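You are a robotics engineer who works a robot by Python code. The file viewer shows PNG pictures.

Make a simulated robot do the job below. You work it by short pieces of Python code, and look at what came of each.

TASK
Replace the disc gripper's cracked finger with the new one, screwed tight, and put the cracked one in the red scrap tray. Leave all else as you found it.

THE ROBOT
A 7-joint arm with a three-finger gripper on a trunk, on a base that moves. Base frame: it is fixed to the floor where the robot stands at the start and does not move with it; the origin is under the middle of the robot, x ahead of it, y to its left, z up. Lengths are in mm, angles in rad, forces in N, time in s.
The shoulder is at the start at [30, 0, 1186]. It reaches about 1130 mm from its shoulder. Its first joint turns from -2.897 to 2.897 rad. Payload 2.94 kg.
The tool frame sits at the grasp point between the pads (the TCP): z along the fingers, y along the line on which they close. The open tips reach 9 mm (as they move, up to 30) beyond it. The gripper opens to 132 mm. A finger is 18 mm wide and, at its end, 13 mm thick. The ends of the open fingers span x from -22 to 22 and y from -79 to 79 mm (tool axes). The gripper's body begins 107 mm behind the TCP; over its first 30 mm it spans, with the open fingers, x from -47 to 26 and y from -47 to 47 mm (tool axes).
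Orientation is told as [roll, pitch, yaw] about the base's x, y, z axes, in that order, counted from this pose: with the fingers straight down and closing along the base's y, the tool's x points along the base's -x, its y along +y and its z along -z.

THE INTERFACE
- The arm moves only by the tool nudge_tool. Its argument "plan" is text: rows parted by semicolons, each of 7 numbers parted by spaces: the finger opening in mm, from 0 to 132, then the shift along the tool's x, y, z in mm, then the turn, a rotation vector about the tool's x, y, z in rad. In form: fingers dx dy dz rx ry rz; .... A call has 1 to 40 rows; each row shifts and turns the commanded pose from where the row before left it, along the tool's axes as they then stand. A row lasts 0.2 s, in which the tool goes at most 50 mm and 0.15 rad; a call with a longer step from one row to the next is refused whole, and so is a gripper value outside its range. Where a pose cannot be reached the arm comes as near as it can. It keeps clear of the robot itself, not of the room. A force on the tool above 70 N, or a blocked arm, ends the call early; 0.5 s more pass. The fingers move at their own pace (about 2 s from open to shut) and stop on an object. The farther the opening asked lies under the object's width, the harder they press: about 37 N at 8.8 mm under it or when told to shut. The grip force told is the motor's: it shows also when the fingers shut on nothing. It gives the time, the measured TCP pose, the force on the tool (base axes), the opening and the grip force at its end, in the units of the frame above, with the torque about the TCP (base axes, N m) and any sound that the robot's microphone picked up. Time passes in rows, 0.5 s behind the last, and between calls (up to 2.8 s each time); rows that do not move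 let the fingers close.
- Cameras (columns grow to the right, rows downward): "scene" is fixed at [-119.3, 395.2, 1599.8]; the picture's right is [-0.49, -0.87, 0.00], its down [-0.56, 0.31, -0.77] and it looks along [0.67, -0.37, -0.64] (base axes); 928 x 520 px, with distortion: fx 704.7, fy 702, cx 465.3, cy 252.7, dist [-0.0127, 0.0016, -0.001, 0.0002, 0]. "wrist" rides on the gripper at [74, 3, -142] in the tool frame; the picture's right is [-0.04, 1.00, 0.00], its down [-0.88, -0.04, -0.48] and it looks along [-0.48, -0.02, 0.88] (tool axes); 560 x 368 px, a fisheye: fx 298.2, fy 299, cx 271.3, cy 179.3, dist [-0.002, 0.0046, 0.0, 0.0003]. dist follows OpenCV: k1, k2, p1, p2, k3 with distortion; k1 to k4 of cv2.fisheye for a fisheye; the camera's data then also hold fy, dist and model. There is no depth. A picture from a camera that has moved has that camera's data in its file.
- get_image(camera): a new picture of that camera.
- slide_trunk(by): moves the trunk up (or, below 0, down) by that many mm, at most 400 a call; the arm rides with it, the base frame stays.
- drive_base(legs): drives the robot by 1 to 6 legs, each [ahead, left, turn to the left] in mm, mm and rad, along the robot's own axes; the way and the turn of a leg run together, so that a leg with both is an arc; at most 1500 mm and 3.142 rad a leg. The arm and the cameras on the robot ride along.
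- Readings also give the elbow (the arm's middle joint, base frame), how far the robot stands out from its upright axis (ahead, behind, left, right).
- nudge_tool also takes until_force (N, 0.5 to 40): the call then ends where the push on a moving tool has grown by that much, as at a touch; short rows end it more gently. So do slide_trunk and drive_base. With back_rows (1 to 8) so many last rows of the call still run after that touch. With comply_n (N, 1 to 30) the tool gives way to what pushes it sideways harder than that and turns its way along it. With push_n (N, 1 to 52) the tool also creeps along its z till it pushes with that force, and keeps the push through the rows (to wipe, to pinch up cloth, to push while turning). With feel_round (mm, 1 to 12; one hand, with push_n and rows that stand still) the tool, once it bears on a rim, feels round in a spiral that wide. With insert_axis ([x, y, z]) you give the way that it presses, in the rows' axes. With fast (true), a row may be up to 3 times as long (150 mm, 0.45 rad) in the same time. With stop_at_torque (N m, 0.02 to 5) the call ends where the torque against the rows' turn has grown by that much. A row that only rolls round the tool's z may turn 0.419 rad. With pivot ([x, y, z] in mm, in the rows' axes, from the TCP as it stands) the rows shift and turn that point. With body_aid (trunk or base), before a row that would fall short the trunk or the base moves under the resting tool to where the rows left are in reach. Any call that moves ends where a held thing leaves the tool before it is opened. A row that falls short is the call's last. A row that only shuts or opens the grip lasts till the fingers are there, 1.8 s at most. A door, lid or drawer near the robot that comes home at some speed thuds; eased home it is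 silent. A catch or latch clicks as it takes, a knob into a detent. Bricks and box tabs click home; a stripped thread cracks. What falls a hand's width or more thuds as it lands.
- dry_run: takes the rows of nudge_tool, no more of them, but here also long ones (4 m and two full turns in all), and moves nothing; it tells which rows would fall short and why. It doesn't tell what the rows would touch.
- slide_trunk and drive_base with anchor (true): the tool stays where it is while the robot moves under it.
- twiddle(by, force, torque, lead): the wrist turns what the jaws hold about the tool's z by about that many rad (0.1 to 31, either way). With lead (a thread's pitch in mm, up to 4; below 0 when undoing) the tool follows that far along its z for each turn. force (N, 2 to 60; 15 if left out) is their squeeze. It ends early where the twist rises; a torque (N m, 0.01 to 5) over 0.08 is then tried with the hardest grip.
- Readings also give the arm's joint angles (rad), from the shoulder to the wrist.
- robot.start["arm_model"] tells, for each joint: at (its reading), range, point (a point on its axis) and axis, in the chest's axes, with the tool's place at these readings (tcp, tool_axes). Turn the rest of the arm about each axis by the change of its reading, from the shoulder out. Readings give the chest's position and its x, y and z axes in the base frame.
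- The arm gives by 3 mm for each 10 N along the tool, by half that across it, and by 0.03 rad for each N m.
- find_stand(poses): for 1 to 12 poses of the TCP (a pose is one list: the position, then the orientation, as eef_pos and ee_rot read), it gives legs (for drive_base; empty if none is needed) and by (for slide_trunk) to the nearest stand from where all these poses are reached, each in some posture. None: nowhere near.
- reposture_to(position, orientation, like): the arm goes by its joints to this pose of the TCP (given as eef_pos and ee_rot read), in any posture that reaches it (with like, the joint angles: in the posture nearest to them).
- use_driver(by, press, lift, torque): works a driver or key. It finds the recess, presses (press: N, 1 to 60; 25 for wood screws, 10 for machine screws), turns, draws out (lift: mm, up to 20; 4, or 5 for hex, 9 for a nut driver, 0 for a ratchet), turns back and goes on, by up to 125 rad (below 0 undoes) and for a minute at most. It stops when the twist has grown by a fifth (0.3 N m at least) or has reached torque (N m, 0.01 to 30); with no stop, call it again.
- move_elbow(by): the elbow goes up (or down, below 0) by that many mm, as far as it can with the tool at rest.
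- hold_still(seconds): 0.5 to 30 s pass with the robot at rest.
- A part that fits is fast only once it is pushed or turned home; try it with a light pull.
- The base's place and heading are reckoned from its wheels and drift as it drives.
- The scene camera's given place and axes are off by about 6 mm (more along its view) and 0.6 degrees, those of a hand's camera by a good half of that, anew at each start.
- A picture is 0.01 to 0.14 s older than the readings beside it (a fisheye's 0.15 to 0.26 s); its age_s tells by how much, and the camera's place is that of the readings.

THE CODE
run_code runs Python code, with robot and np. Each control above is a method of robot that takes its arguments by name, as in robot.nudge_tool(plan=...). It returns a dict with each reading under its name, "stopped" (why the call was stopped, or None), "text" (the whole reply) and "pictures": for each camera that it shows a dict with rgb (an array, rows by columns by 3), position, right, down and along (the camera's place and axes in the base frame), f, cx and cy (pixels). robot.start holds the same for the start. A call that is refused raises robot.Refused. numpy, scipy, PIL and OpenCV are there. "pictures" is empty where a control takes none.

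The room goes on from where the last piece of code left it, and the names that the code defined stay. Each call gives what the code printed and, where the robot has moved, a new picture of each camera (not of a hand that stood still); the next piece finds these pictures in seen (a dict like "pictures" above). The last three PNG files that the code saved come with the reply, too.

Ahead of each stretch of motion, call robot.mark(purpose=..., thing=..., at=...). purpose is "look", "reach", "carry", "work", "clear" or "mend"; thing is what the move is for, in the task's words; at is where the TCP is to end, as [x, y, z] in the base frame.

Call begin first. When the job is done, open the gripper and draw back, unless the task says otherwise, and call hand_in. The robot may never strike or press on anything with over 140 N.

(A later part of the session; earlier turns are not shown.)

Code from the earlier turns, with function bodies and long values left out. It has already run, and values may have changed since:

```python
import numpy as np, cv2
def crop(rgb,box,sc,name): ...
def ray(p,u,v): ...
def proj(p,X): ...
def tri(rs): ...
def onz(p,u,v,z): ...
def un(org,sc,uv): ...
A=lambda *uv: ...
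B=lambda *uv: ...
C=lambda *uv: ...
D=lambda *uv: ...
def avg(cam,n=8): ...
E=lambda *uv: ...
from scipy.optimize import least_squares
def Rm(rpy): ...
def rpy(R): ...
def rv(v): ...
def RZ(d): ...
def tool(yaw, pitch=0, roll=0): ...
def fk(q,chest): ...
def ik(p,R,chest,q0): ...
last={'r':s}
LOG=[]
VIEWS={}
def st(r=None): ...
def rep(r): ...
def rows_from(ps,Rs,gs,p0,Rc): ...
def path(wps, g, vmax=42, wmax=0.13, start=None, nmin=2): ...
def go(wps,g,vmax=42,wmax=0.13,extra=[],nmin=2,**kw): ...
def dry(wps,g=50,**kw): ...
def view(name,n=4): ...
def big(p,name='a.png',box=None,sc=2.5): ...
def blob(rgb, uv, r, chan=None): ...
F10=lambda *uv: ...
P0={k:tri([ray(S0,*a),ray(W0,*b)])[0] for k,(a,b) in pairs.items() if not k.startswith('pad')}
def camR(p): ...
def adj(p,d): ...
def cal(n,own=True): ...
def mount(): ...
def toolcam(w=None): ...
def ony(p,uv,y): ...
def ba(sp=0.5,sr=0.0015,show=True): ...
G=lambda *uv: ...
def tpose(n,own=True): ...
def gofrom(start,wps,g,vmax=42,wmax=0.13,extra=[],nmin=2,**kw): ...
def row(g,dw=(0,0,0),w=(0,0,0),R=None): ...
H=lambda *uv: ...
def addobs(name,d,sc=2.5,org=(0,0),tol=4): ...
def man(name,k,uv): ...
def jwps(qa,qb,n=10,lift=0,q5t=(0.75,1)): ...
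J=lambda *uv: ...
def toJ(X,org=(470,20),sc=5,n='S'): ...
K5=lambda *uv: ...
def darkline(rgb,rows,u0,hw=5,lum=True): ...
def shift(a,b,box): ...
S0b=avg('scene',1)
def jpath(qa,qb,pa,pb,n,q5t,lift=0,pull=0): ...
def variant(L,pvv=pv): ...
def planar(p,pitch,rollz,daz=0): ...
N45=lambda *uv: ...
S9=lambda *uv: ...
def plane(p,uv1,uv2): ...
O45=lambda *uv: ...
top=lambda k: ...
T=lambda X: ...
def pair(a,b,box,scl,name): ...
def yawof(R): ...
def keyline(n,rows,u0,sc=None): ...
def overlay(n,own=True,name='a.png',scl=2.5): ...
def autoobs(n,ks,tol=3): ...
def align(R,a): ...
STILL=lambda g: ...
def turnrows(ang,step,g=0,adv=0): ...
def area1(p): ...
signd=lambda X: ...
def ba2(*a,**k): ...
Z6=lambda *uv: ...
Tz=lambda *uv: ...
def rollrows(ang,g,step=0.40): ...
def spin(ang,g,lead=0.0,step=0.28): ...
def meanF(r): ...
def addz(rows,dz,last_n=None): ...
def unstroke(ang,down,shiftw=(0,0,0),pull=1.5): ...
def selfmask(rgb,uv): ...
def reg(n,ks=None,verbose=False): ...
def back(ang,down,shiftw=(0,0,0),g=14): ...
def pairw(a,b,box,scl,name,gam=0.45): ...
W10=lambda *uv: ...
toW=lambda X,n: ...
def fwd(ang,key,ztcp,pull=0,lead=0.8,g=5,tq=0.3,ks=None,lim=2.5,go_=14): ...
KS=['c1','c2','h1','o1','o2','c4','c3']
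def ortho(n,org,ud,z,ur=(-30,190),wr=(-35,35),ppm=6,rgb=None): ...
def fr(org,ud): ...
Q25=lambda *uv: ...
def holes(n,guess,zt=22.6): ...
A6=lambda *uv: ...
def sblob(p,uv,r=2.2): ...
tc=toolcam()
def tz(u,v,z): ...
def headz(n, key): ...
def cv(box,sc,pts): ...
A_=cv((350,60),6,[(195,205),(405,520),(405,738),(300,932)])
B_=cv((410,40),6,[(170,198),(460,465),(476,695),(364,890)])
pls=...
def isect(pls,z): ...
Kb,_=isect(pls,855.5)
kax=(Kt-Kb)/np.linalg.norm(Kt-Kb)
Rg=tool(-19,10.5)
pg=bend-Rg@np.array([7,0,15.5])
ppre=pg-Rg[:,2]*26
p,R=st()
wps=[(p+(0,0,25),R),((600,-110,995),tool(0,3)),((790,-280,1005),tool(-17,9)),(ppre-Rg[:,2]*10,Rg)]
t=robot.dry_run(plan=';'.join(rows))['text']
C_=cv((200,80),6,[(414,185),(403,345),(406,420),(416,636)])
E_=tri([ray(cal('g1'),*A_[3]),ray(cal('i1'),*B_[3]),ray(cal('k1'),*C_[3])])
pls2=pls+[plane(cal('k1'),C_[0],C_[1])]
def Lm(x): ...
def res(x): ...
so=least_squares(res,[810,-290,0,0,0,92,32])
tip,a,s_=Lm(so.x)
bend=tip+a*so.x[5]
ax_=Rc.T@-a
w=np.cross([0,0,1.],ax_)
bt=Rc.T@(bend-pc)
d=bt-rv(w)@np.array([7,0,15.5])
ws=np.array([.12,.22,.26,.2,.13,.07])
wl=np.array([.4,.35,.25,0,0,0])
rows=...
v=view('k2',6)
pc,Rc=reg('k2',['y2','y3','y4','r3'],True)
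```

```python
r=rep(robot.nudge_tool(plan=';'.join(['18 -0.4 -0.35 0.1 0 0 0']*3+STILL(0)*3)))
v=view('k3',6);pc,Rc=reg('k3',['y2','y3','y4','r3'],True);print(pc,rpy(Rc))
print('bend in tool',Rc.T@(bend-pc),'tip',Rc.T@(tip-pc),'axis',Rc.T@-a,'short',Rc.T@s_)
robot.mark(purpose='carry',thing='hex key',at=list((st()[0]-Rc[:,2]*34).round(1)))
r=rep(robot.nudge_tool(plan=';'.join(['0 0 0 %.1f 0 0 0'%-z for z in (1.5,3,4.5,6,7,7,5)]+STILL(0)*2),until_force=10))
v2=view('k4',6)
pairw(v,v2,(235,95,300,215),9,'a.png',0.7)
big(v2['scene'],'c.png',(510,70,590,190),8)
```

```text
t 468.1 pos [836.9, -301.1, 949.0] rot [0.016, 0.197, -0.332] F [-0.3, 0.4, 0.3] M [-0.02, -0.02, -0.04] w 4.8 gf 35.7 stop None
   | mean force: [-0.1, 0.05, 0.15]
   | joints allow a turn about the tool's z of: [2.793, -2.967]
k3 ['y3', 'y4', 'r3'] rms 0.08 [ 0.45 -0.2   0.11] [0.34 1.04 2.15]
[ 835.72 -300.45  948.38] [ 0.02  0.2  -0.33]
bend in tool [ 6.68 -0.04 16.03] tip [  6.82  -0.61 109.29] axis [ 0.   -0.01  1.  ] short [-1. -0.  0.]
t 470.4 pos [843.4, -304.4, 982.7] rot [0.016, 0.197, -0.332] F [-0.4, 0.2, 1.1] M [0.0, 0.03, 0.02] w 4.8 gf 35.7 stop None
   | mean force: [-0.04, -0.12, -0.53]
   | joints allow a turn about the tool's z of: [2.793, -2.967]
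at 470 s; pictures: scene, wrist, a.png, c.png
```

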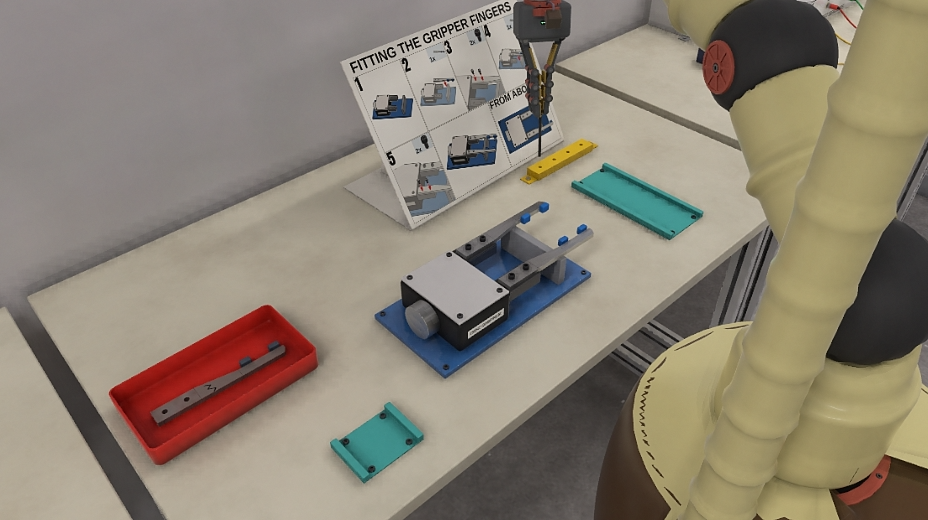

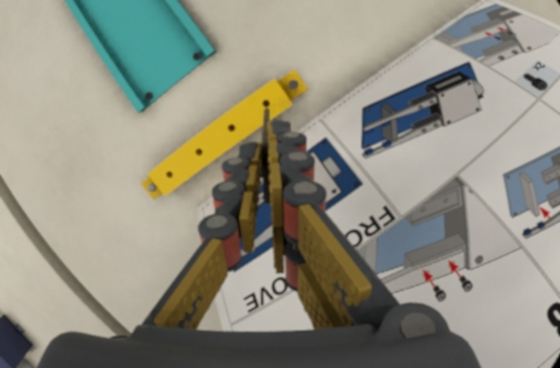

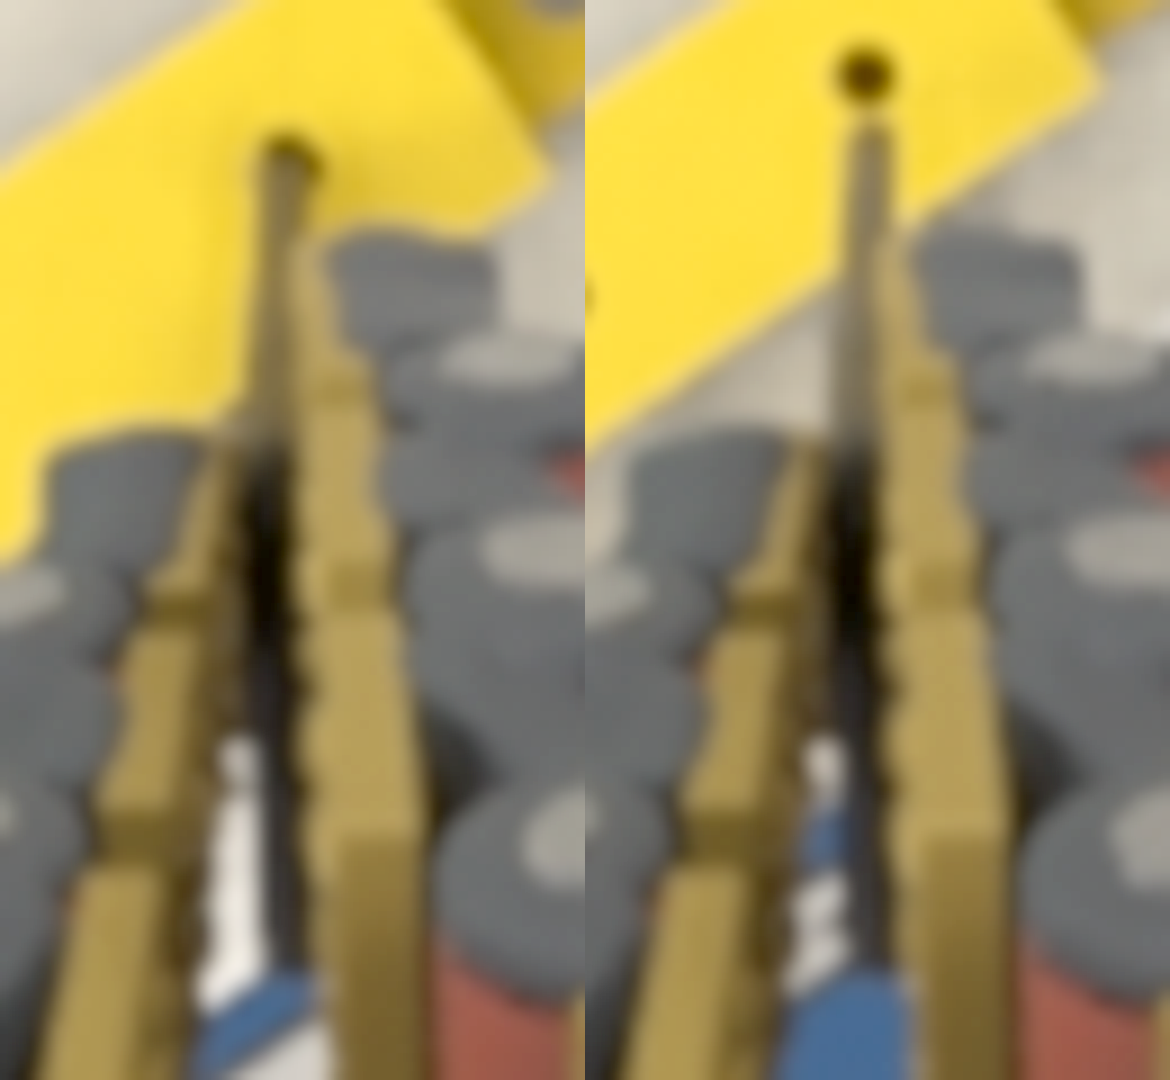

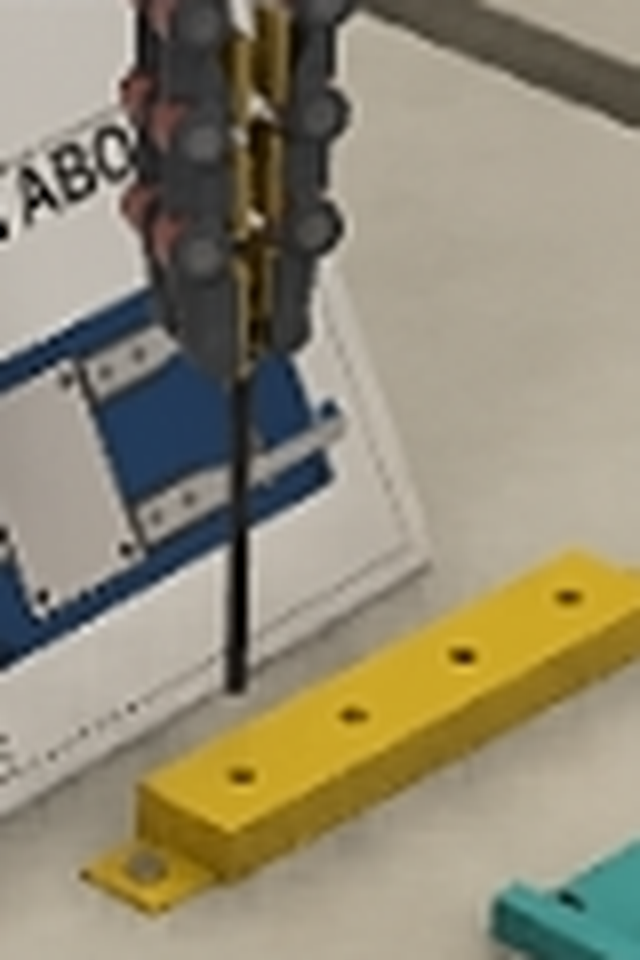

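```python
e=tz(266.4,107.9,109.3);print(e)
KT=np.array([e[0]-2.2,e[1],109.3]);KA=KT-np.array([6.7,0,16]);KA/=np.linalg.norm(KA);print(KT,KA)
Rt=align(tool(170),KA);pt=np.r_[P0['s1'][:2],916.0]-Rt@KT;print(pt)
wps=[((825,-297,1020),tool(-8,8)),((700,-220,1058),tool(65,2)),((548,-65,1058),tool(150)),(pt+(0,0,13),Rt)]
rows=path(wps,0,42,0.13)+[row(0,(0,0,-z),R=Rt) for z in (5,4,2.5,1.5)]+STILL(0)*2
t=robot.dry_run(plan=';'.join(rows))['text'];print(len(rows),t)
if t.startswith('every row'):
    robot.mark(purpose='carry',thing='hex key',at=list(pt.round(1)))
    r=rep(robot.nudge_tool(plan=';'.join(rows)))
    v=view('k5',6);pc,Rc=reg('k5',KS,True);print(pc,rpy(Rc),'tip',pc+Rc@KT,'target',P0['s1'],Rc@KA)
    print('head px',proj(cal('k5'),np.r_[P0['s1'][:2],912.3]),'tip px',proj(tc,KT))
    big(v,'a.png',(235,80,315,140),14)
    big(v['scene'],'b.png',(480,190,560,300),9)
```

```text
[  8.18  -0.68 109.3 ]
[  5.98  -0.68 109.3 ] [-0.01 -0.01  1.  ]
[ 514.2   -40.26 1025.25]
35 every row is in reach
t 478.1 pos [513.8, -40.8, 1021.9] rot [0.014, 0.009, 2.963] F [-0.7, -0.1, 1.1] M [0.08, 0.01, 0.02] w 4.8 gf 35.4 stop None
   | mean force: [-0.31, 0.06, 0.2]
   | joints allow a turn about the tool's z of: [5.76, -0.175]
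k5 ['c2', 'h1', 'o1', 'c4', 'c3'] rms 0.12 [-1.19 -0.08  0.41] [ 0.   -2.31 -2.73]
[ 512.4   -38.78 1022.6 ] [0.01 0.01 2.96] tip [519.31 -40.26 913.37] target [520.9  -41.56 909.6 ] [ 0. -0. -1.]
head px [[267.58 107.99]] tip px [[266.52 110.35]]
at 478 s; pictures: scene, wrist, a.png, b.png
```

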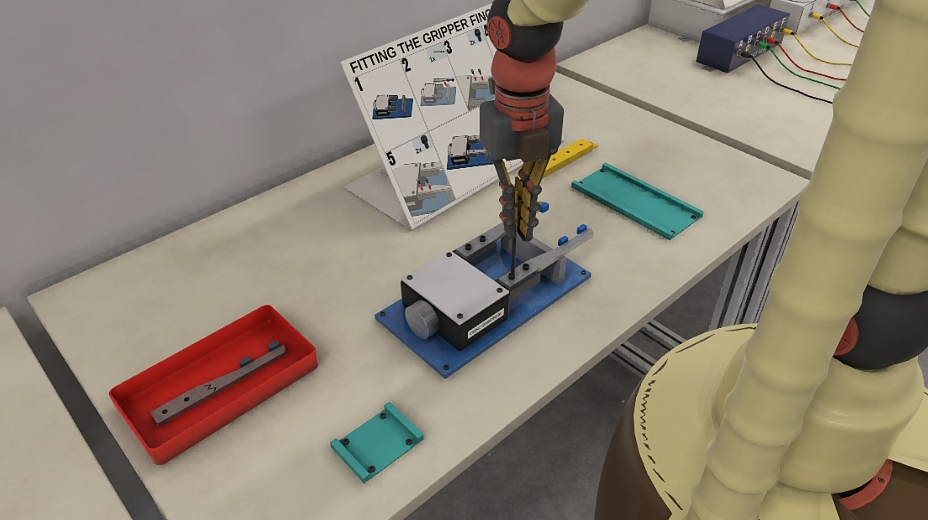

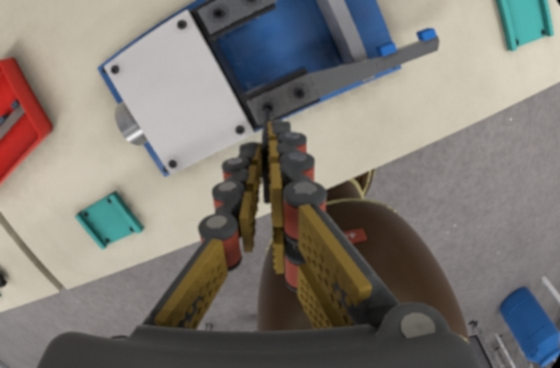

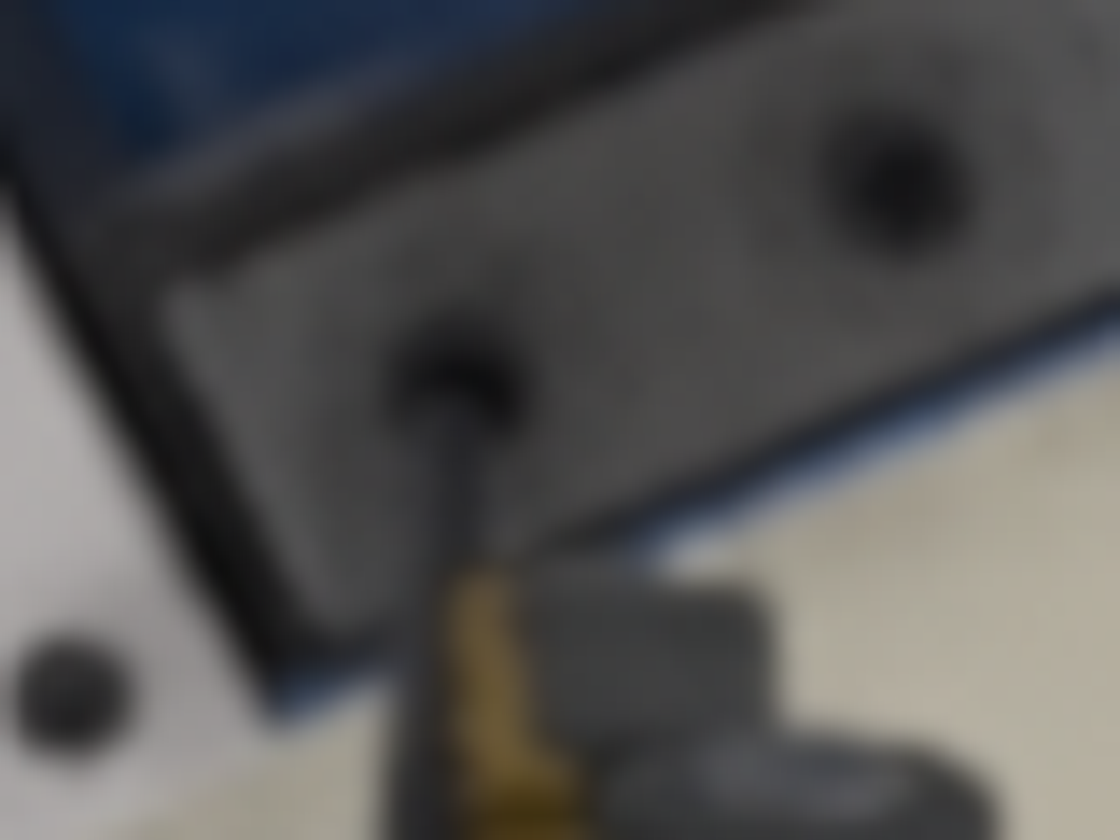

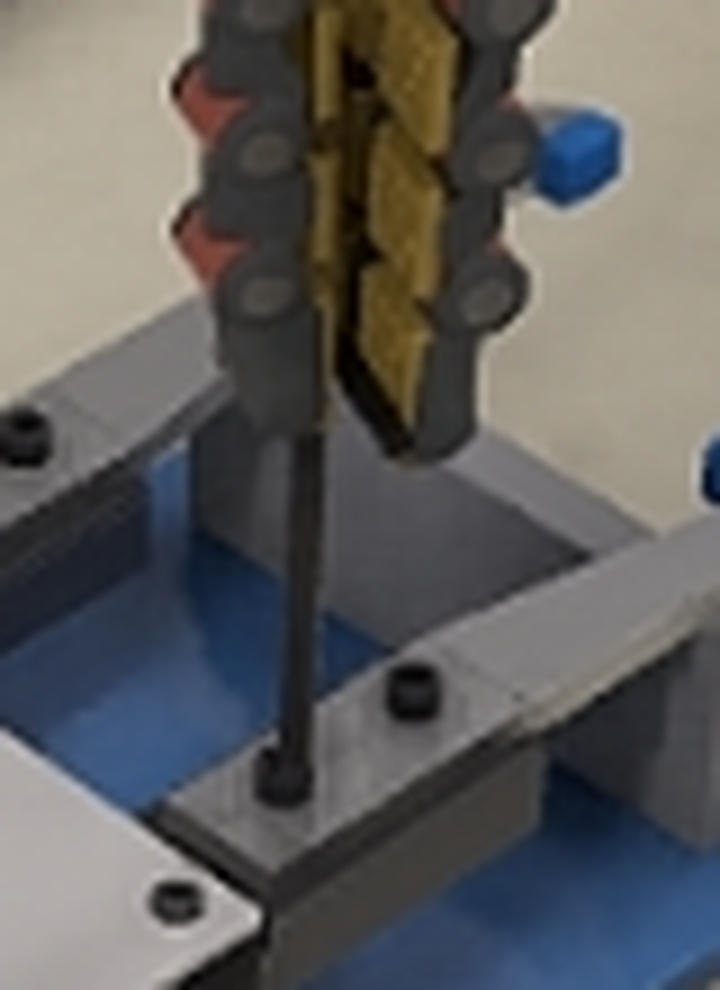

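```python
sc=v['scene'];print(proj(cal('S'),np.array([pc+Rc@KT,pc+Rc@(KT-KA*70),P0['s1'],P0['s2']])))
print(blob(sc['rgb'],np.array([525.4,266.5]),3.2),blob(sc['rgb'],np.array([511,276.]),3.2))
L=np.vstack([darkline(sc['rgb'],[r_],514-(r_-240)*0.05,4) for r_ in range(240,272)]);print(L.round(2)[::2].T)
cf=keyline('k5',list(range(242,270)),lambda r_:513.8-(r_-240)*0.05)
cf=keyline('k4',list(range(140,154)),lambda r_:539.5)
```

```text
[[511.   275.04]
 [512.85 237.1 ]
 [511.08 276.06]
 [525.44 266.91]]
[525.37 266.66] [511.26 275.18]
[[513.76 513.61 513.61 513.48 513.45 513.4  513.27 513.46 513.   512.74 512.56 512.52 512.42 512.25 512.51 512.26]
 [240.   242.   244.   246.   248.   250.   252.   254.   256.   258.   260.   262.   264.   266.   268.   270.  ]
 [  3.55   3.76   3.79   3.87   3.86   3.63   3.8    3.31   2.94   2.68   2.21   2.46   2.54   3.24   3.74   3.98]]
k5 resid 0.18 normal in tool [ 0.41 -0.91 -0.01] offset of key from model at z=40,108: [np.float64(-1.83), np.float64(-1.34)]
k4 resid 0.06 normal in tool [-0.27  0.96 -0.  ] offset of key from model at z=40,108: [np.float64(1.55), np.float64(1.62)]
at 478 s; pictures: none, as the robot has not moved
```

```python
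KT=np.array([5.9,-0.2,109.3]);KA=KT-np.array([6.6,0,16]);KA/=np.linalg.norm(KA)
d=np.array([1.9,0.3,-0.5])
r=rep(robot.nudge_tool(plan=';'.join(['0 %.3f %.3f %.3f 0 0 0'%tuple(d/4)]*4+STILL(0)*2)))
v=view('k6',8);pc,Rc=reg('k6',KS,True);print(pc,rpy(Rc),'tip',pc+Rc@KT,'target',P0['s1'],Rc@KA)
print('head px',proj(cal('k6'),np.r_[P0['s1'][:2],912.3]),'tip px',proj(tc,KT))
cf=keyline('k6',list(range(242,270)),lambda r_:513.3-(r_-240)*0.05)
pairw(VIEWS['k5'],v,(245,90,290,130),14,'a.png',0.5)
pairw(VIEWS['k5']['scene'],v['scene'],(495,245,535,290),14,'b.png',0.5)
```

```text
t 479.4 pos [517.3, -40.7, 1021.7] rot [0.012, 0.009, 2.964] F [-0.7, 1.0, 0.6] M [0.06, 0.03, 0.01] w 4.8 gf 35.5 stop None
   | mean force: [-0.61, 1.08, 0.5]
   | joints allow a turn about the tool's z of: [5.76, -0.175]
k6 ['c2', 'h1', 'o1', 'c4', 'c3'] rms 0.21 [-0.37 -0.19 -0.35] [ 3.75 -0.21  0.31]
[ 514.14  -40.41 1023.63] [0.01 0.01 2.96] tip [520.76 -42.87 914.4 ] target [520.9  -41.56 909.6 ] [ 0.   -0.01 -1.  ]
head px [[265.58 109.98]] tip px [[267.08 110.42]]
k6 resid 0.35 normal in tool [ 0.41 -0.91 -0.01] offset of key from model at z=40,108: [np.float64(-0.06), np.float64(0.94)]
at 479 s; pictures: scene, wrist, a.png, b.png
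```

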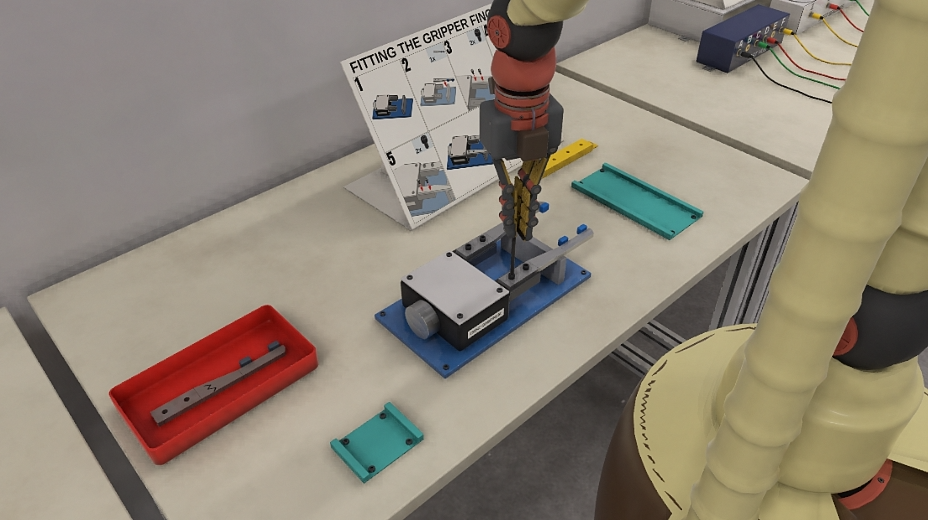

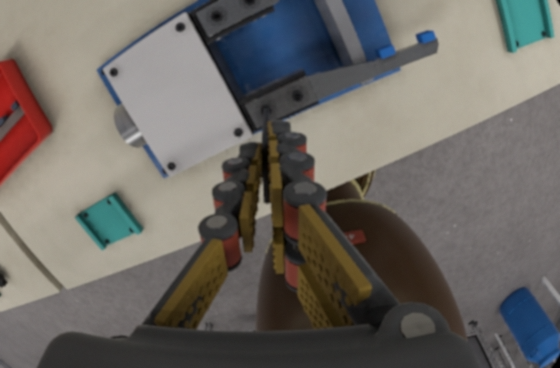

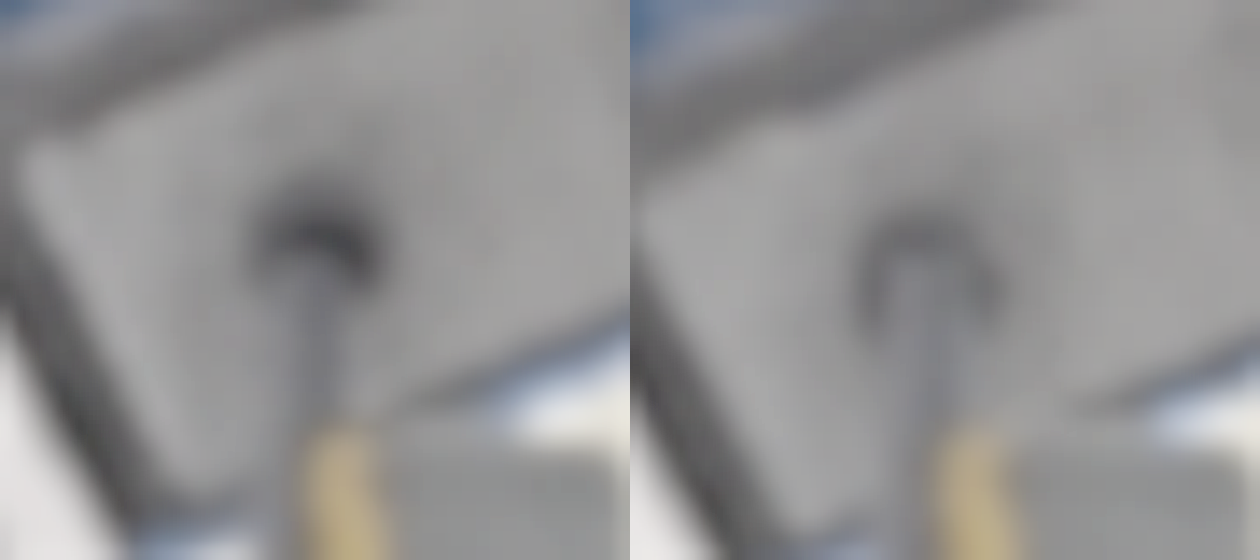

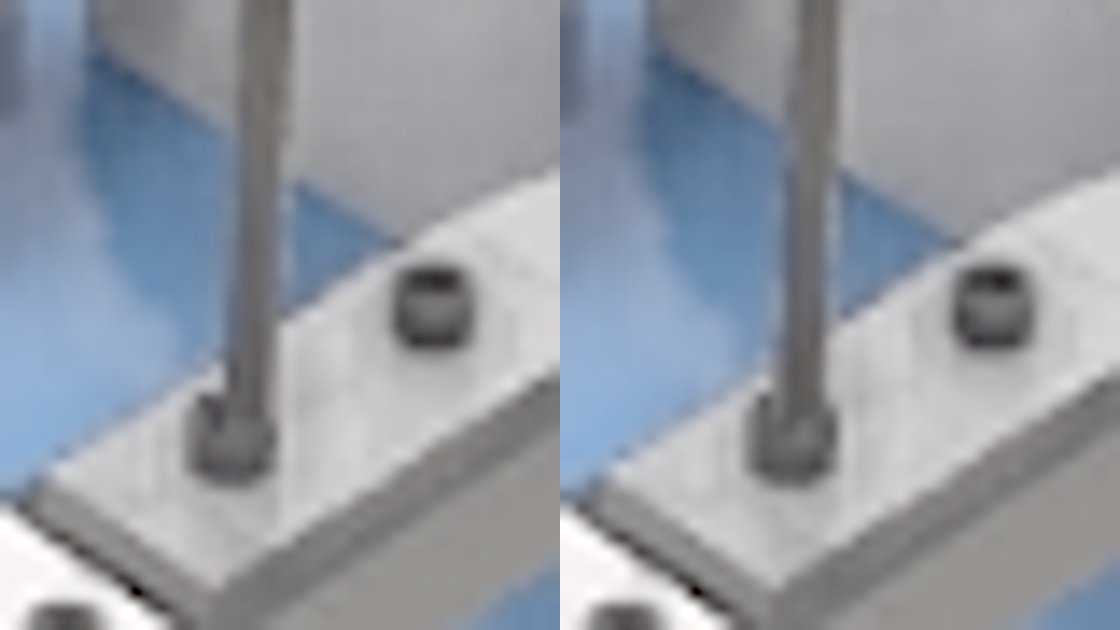

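```python
for l in LOG:
    if 40<l['time_s']<140:
        print(l['time_s'],l['eef_pos'],l['ee_rot'],'F',l['contact_force'],'M',l['moment'],l['grip_width'])
        for x in l['text'].split('\n'):
            if not x.startswith(('time_s','eef_pos','ee_rot','contact_force','moment','grip_width','grasp_force','joint','elbow','trunk travel','robot x','stands out','chest ')): print('     ',x)
print([k for k in robot.start.keys()]);print(robot.start['text'][:3000])
big(VIEWS['i1']['scene'],'a.png',(335,0,575,235),5)
```

```text
40.6 [812.8, -270.9, 950.3] [0.002, -0.143, -1.646] F [-0.7, -0.1, -0.1] M [0.02, -0.02, -0.01] 4.8
      mean force: [0.22, -0.05, -0.1]
44.6 [528.6, -61.8, 1041.2] [0.001, -0.002, -1.641] F [0.1, -0.2, 0.4] M [0.03, 0.01, -0.03] 4.8
45.5 [529.5, -64.8, 1028.3] [0.001, -0.002, -1.642] F [0.1, -0.3, -0.8] M [-0.02, 0.04, 0.02] 4.8
115.2 [529.0, -69.9, 1025.8] [0.003, 0.062, 2.593] F [-0.5, -0.6, 0.5] M [-0.02, -0.02, 0.02] 4.8
      turned: -4.904
119.4 [525.9, -35.3, 1025.7] [-0.01, 0.0, -1.922] F [0.6, 0.0, -0.1] M [-0.02, -0.01, 0.01] 4.8
119.9 [525.9, -35.4, 1025.8] [-0.011, 0.002, -1.922] F [0.0, 0.7, -0.5] M [-0.01, 0.01, -0.01] 4.8
      mean force: [0.03, 0.19, -0.14]
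120.7 [525.1, -33.5, 1022.5] [0.002, -0.033, -1.931] F [-1.1, 0.4, -1.2] M [-0.01, 0.0, -0.04] 4.8
125.8 [515.8, -36.4, 1019.0] [0.008, -0.032, -0.729] F [-0.9, 1.0, 5.5] M [0.08, -0.02, 0.01] 4.8
126.3 [515.8, -36.5, 1019.0] [0.008, -0.032, -0.729] F [-0.2, 1.7, 6.0] M [0.12, 0.01, 0.0] 4.8
      mean force: [-0.26, 1.43, 5.83]
128.7 [515.1, -40.0, 1018.4] [0.005, -0.035, -0.228] F [-0.9, -0.3, 8.2] M [-0.02, 0.08, -0.01] 4.8
133.9 [529.1, -43.8, 1019.3] [0.007, -0.026, 2.674] F [0.1, -0.5, 7.2] M [0.0, 0.06, -0.01] 4.8
      mean force: [-0.41, -0.41, 6.64]
138.9 [819.8, -294.9, 964.9] [0.018, -0.027, 2.769] F [-0.2, -0.8, -0.6] M [0.01, 0.02, -0.01] 4.8
      mean force: [0.12, -0.01, -0.23]
['stopped', 'text', 'time_s', 'eef_pos', 'ee_rot', 'contact_force', 'moment', 'grip_width', 'grasp_force', 'joint angles', 'elbow', 'trunk travel left (down, up)', 'robot x, y, heading', 'stands out', 'chest position', 'chest axes', 'pictures', 'arm_model']
time_s: 0.0
eef_pos: [371.3, -334.3, 1088.6]
ee_rot: [0.003, 0.002, -0.001]
contact_force: [0.1, 0.0, -0.5]
moment: [0.01, -0.05, 0.01]
grip_width: 131.9
grasp_force: 0.0
joint angles: [0.777, 0.0, 0.436, 1.84, 0.002, 0.866, -0.778]
elbow: [124.9, -92.2, 1597.1]
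trunk travel left (down, up): [-250.0, 290.0]
robot x, y, heading: [1.7, -1.1, -0.002]
stands out: [437.0, 270.0, 270.0, 422.0]
chest position: [3.1, -0.7, 1185.6]
chest axes: [[1.0, 0.0, -0.0027], [0.0, 1.0, 0.0012], [0.0027, -0.0012, 1.0]]
at 479 s; pictures: a.png
```

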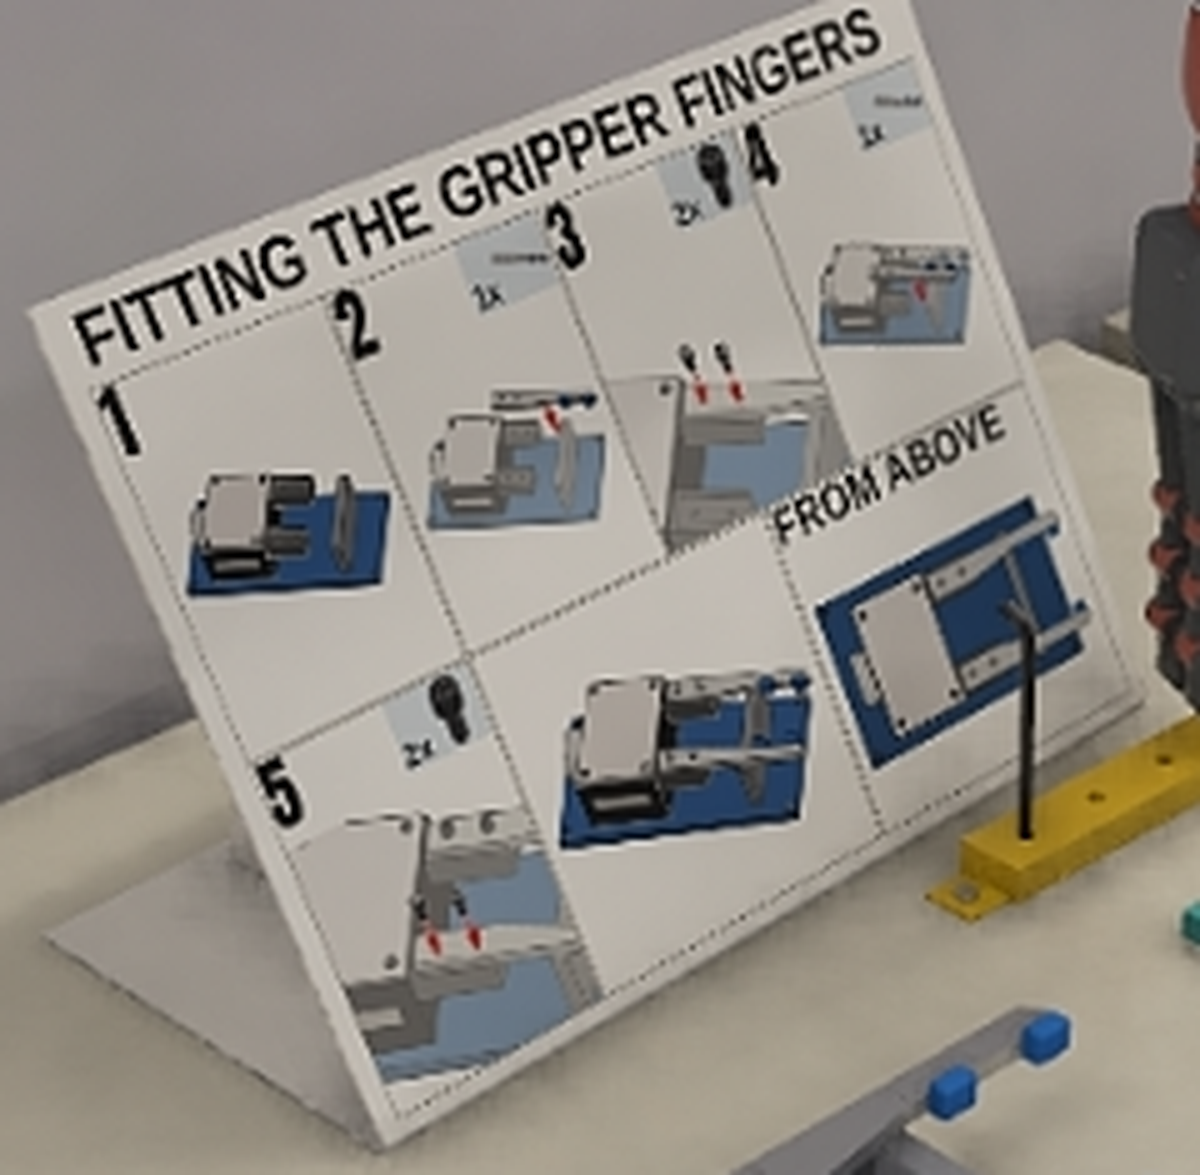

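```python
robot.mark(purpose='work',thing='screw',at=[521,-41.5,1019])
rows=[row(0,(0,0.5,-0.3)),row(0,(0,0.4,-0.3))]+turnrows(1.3,0.08)+STILL(0)*2
r=rep(robot.nudge_tool(plan=';'.join(rows),pivot=list(KT),push_n=7,insert_axis=list(KA),stop_at_torque=0.12))
v=view('k7',6);pc,Rc=reg('k7',KS,True);print(pc,yawof(Rc),'tip',pc+Rc@KT,'target',P0['s1'],Rc@KA)
pairw(VIEWS['k6']['scene'],v['scene'],(495,245,535,290),14,'b.png',0.5)
```

```text
t 483.8 pos [522.7, -34.3, 1021.6] rot [0.005, 0.028, 1.67] F [-0.1, -1.2, 5.0] M [-0.1, 0.0, -0.04] w 4.8 gf 35.3 stop None
   | mean force: [-0.54, -0.56, 6.73]
   | joints allow a turn about the tool's z of: [4.363, -1.396]
k7 ['h1', 'o1', 'o2', 'c4'] rms 0.18 [ 0.31  0.31 -0.67] [ 0.11 -0.18  4.12]
[ 520.74  -33.21 1022.14] 95.45947891858202 tip [521.13 -42.01 913.04] target [520.9  -41.56 909.6 ] [-0.   -0.02 -1.  ]
at 484 s; pictures: scene, wrist, b.png
```

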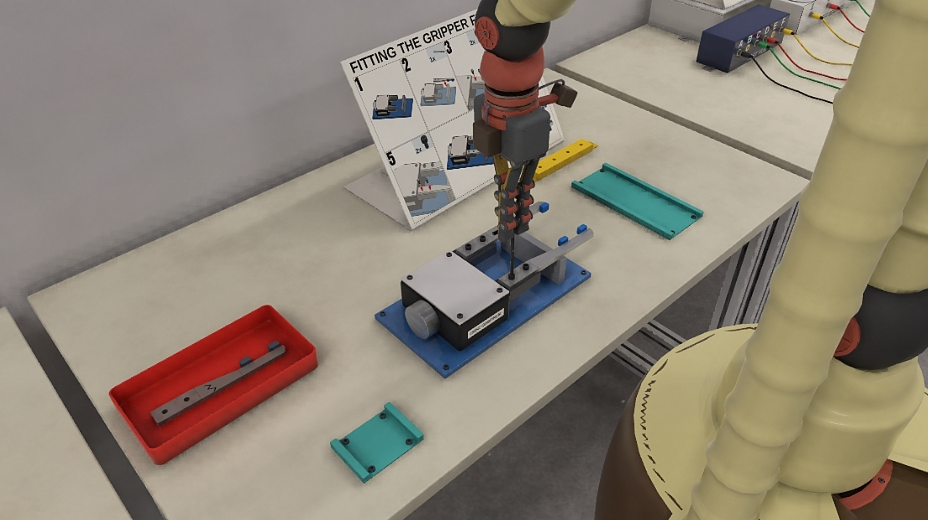

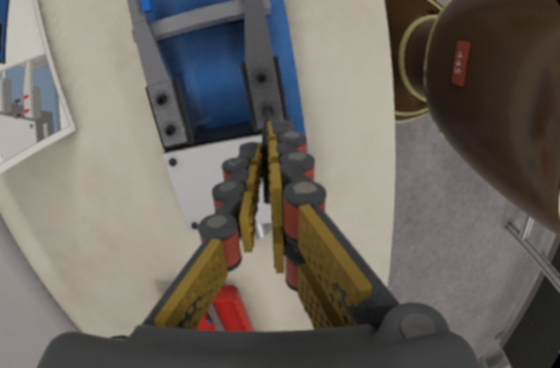

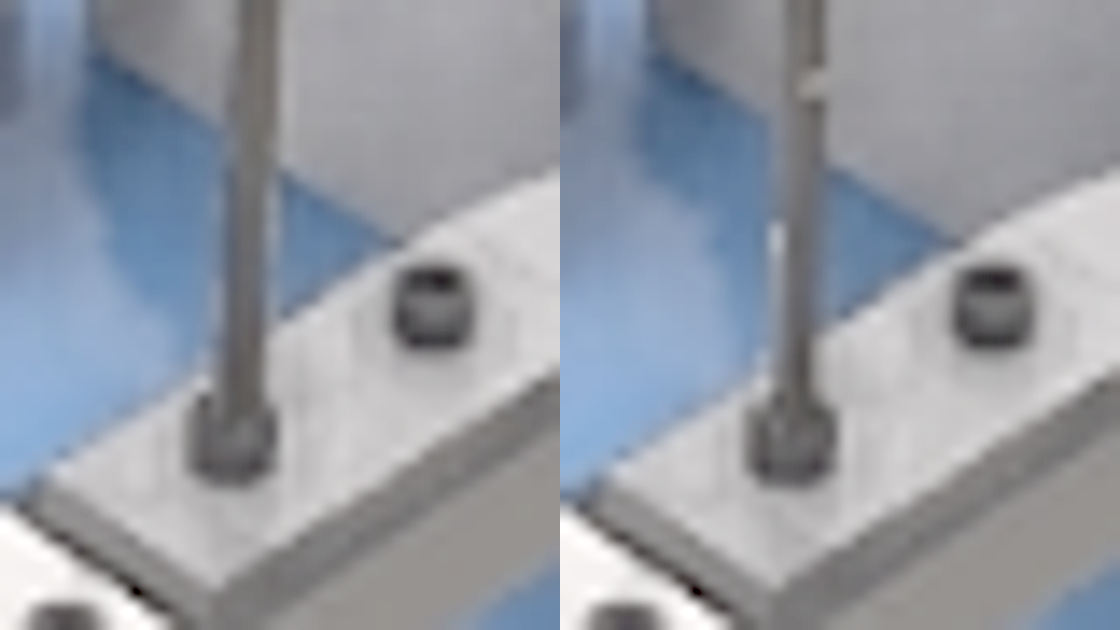

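```python
rows=turnrows(2.4,0.08)+STILL(0)*2
r=rep(robot.nudge_tool(plan=';'.join(rows),pivot=list(KT),push_n=7,insert_axis=list(KA),stop_at_torque=0.12))
v=view('k8',6);pc,Rc=reg('k8',KS,True);print(pc,yawof(Rc),'tip',pc+Rc@KT,'target',P0['s1'],Rc@KA)
pairw(VIEWS['k7']['scene'],v['scene'],(495,245,535,290),14,'b.png',0.5)
pairw(VIEWS['k7'],v,(245,90,290,130),14,'a.png',0.5)
```

```text
t 490.0 pos [528.4, -43.6, 1018.0] rot [-0.015, 0.006, -0.444] F [-1.5, 0.4, 2.8] M [0.03, 0.12, 0.05] w 4.8 gf 35.1 stop stopped in row 27: the torque grew by the amount asked; the commanded pose is now the measured one
   | joints allow a turn about the tool's z of: [2.269, -3.491]
   | stopped in row 27: the torque grew by the amount asked; the commanded pose is now the measured one
k8 ['c1', 'c2', 'c4', 'c3'] rms 0.10 [-0.42 -0.2  -0.7 ] [ 1.22 -2.57 13.99]
[ 527.61  -43.58 1019.19] -26.295592820859778 tip [521.27 -42.03 909.93] target [520.9  -41.56 909.6 ] [-0.   -0.01 -1.  ]
at 490 s; pictures: scene, wrist, b.png, a.png
```

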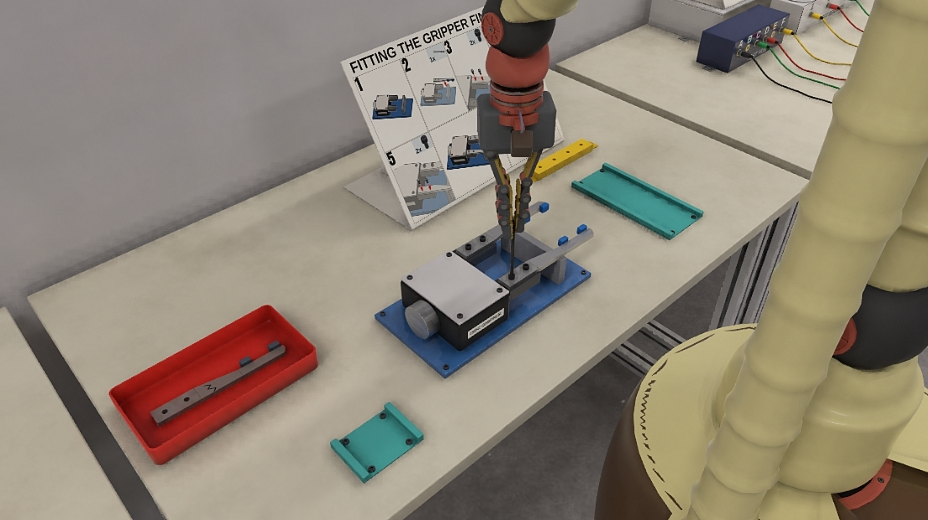

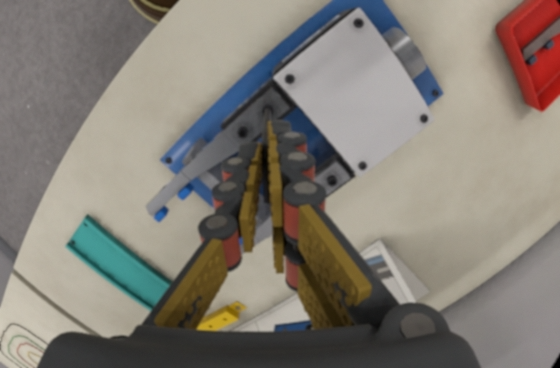

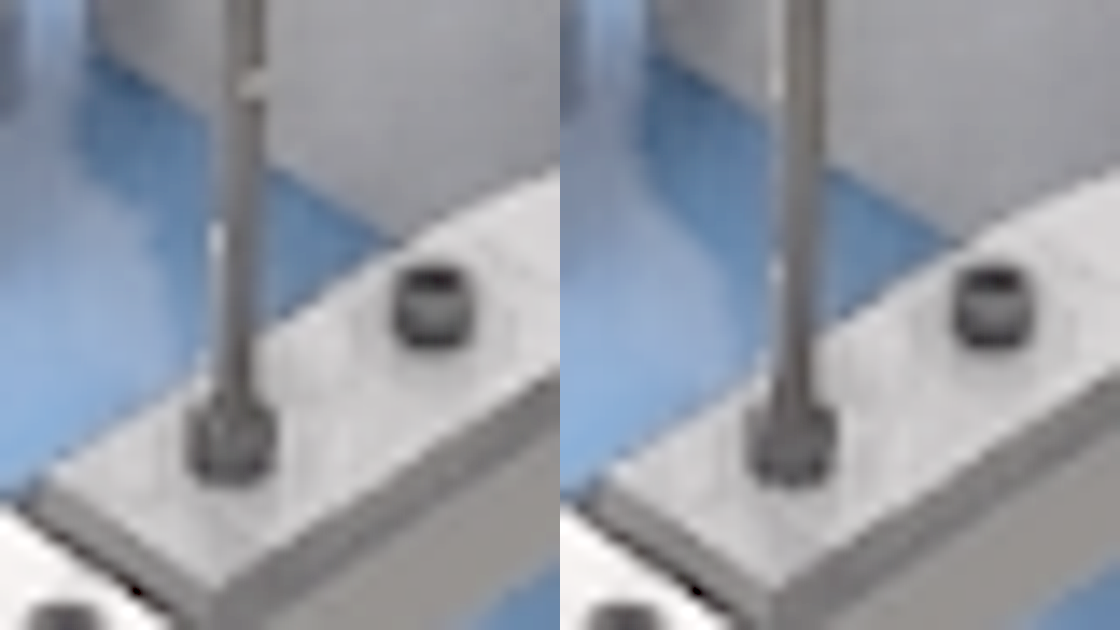

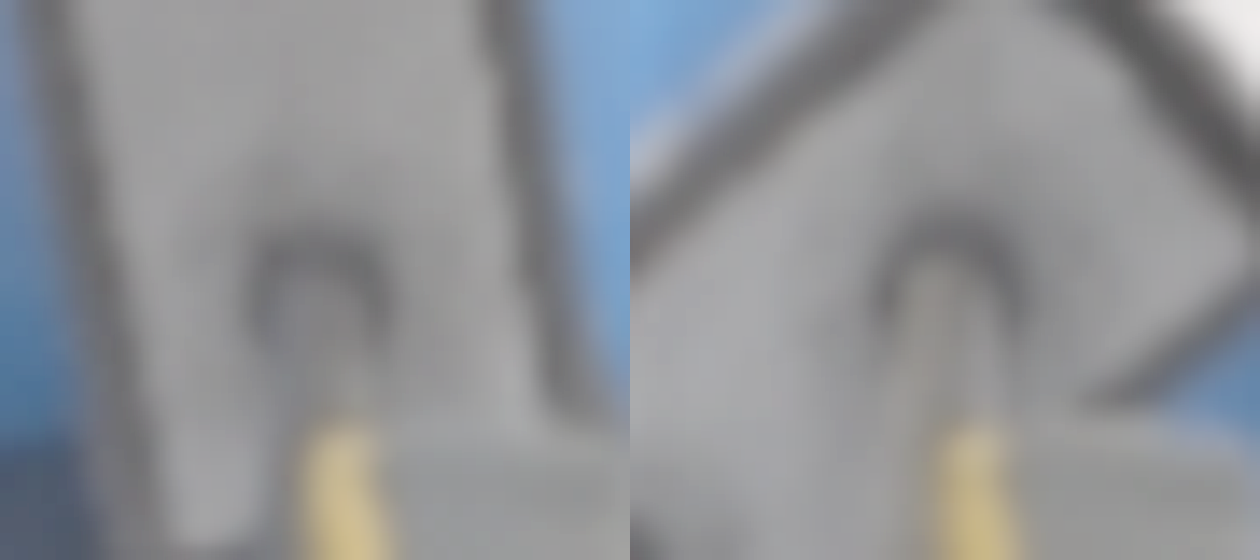

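```python
def tstep(ang,step=0.04,tq=0.5):
    r=robot.nudge_tool(plan=';'.join(turnrows(ang,step)+STILL(0)*2),pivot=list(KT),push_n=7,insert_axis=list(KA),stop_at_torque=tq);last['r']=r
    LOG.append({k:v for k,v in r.items() if k!='pictures'})
    ex=[x for x in r['text'].split('\n') if not x.startswith(('time_s','eef_pos','ee_rot','contact_force','moment','grip_width','grasp_force','joint','elbow','trunk travel','robot x','stands out','chest '))]
    print(r['time_s'],r['eef_pos'],r['ee_rot'],'M',r['moment'],'w',r['grip_width'],ex)
    return r
for i in range(3):
    r=tstep(0.1)
    if r['moment'][2]>0.4 or r['stopped']: break
v=view('k9',4)
pairw(VIEWS['k8'],v,(235,95,300,215),9,'a.png',0.7)
```

```text
491.2 [529.1, -43.4, 1017.9] [-0.012, 0.0, -0.536] M [-0.03, 0.09, 0.15] w 4.8 ['mean force: [-2.67, -0.74, 6.7]']
492.4 [528.1, -44.2, 1019.0] [-0.011, -0.002, -0.633] M [-0.01, 0.07, 0.21] w 4.8 ['mean force: [-2.32, -0.17, 6.92]']
493.6 [527.6, -45.9, 1019.0] [-0.008, 0.0, -0.736] M [0.02, 0.14, 0.23] w 5.5 ['mean force: [-2.5, 0.09, 6.82]']
at 494 s; pictures: scene, wrist, a.png
```

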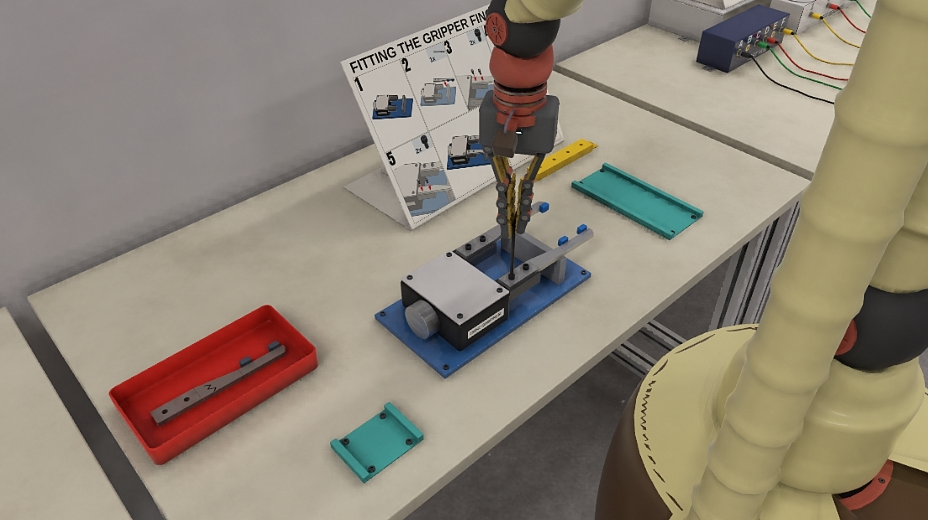

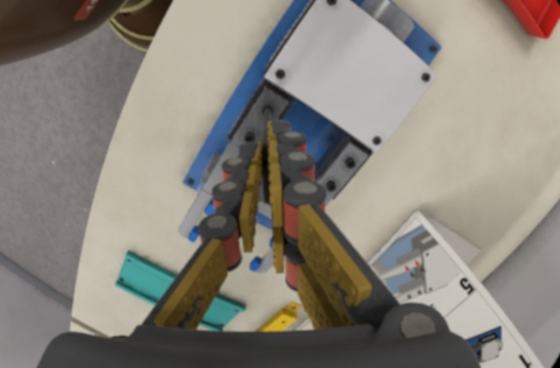

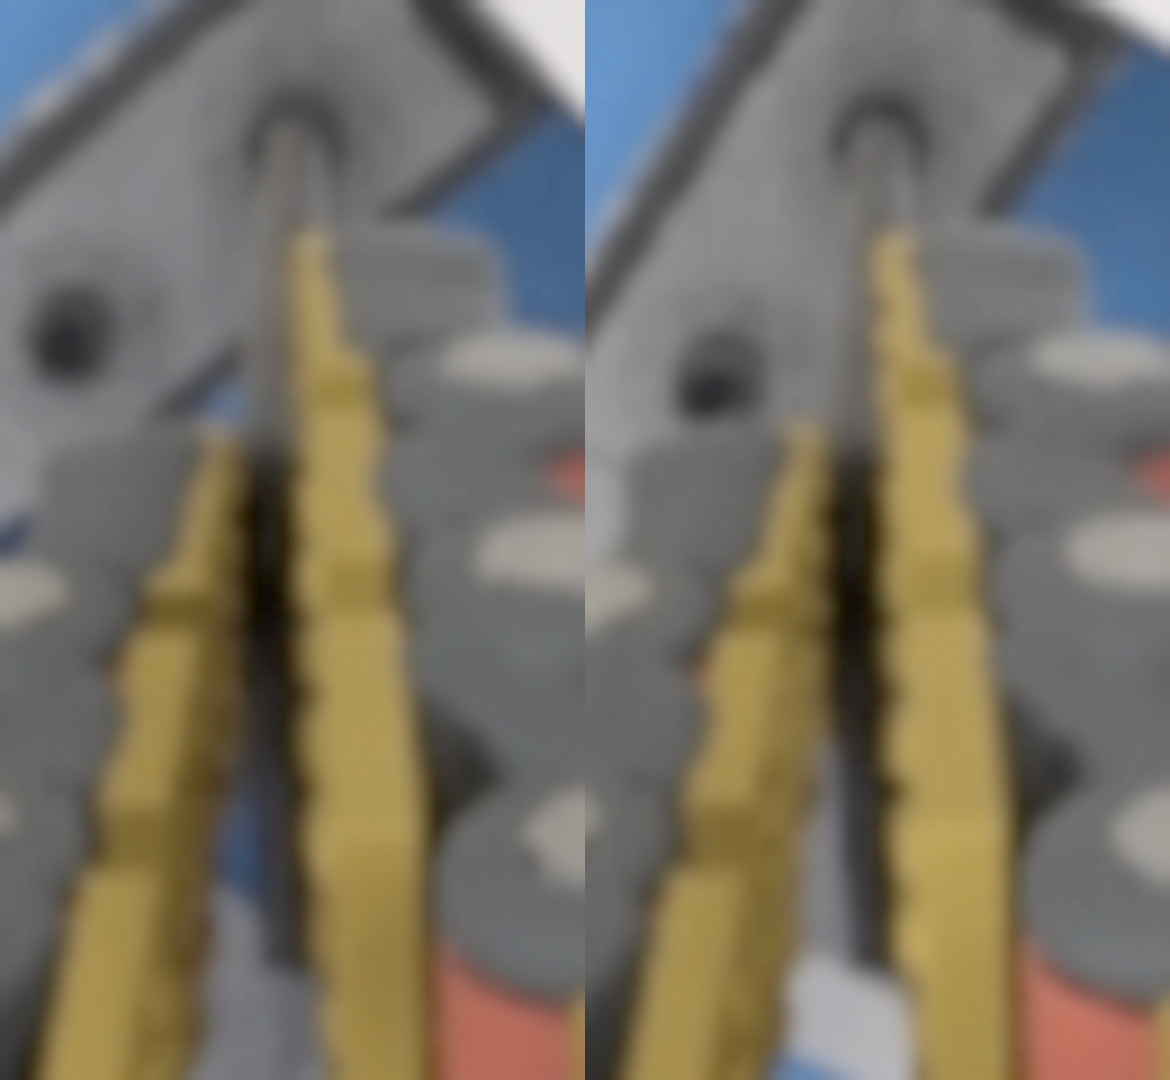

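```python
def mz(n=3):
    o=[]
    for i in range(n):
        r=robot.hold_still(seconds=0.5);last['r']=r;o.append(r['moment'])
    print(r['time_s'],r['eef_pos'],r['ee_rot'],np.array(o)[:,2],np.mean(o,0),meanF(r),r['grip_width'])
    return np.mean(o,0)[2]
mz()
v=view('k10',6);pc,Rc=reg('k10',KS,True);print(pc,yawof(Rc),'tip',pc+Rc@KT)
pairw(VIEWS['k8'],v,(235,95,300,215),9,'a.png',0.7)
pairw(VIEWS['k8']['scene'],v['scene'],(495,200,535,290),11,'b.png',0.5)
```

```text
495.1 [527.5, -45.9, 1019.0] [-0.008, 0.0, -0.737] [0.22 0.24 0.21] [0.03 0.12 0.22] [-2.61  0.74  6.74] 5.5
k10 ['c1', 'h1', 'o1', 'c4', 'c3'] rms 0.33 [-0.32  0.69 -0.97] [-0.58 -0.22 -0.44]
[ 525.93  -45.36 1019.65] -42.28803250478012 tip [521.12 -42.29 910.34]
at 495 s; pictures: scene, wrist, a.png, b.png
```

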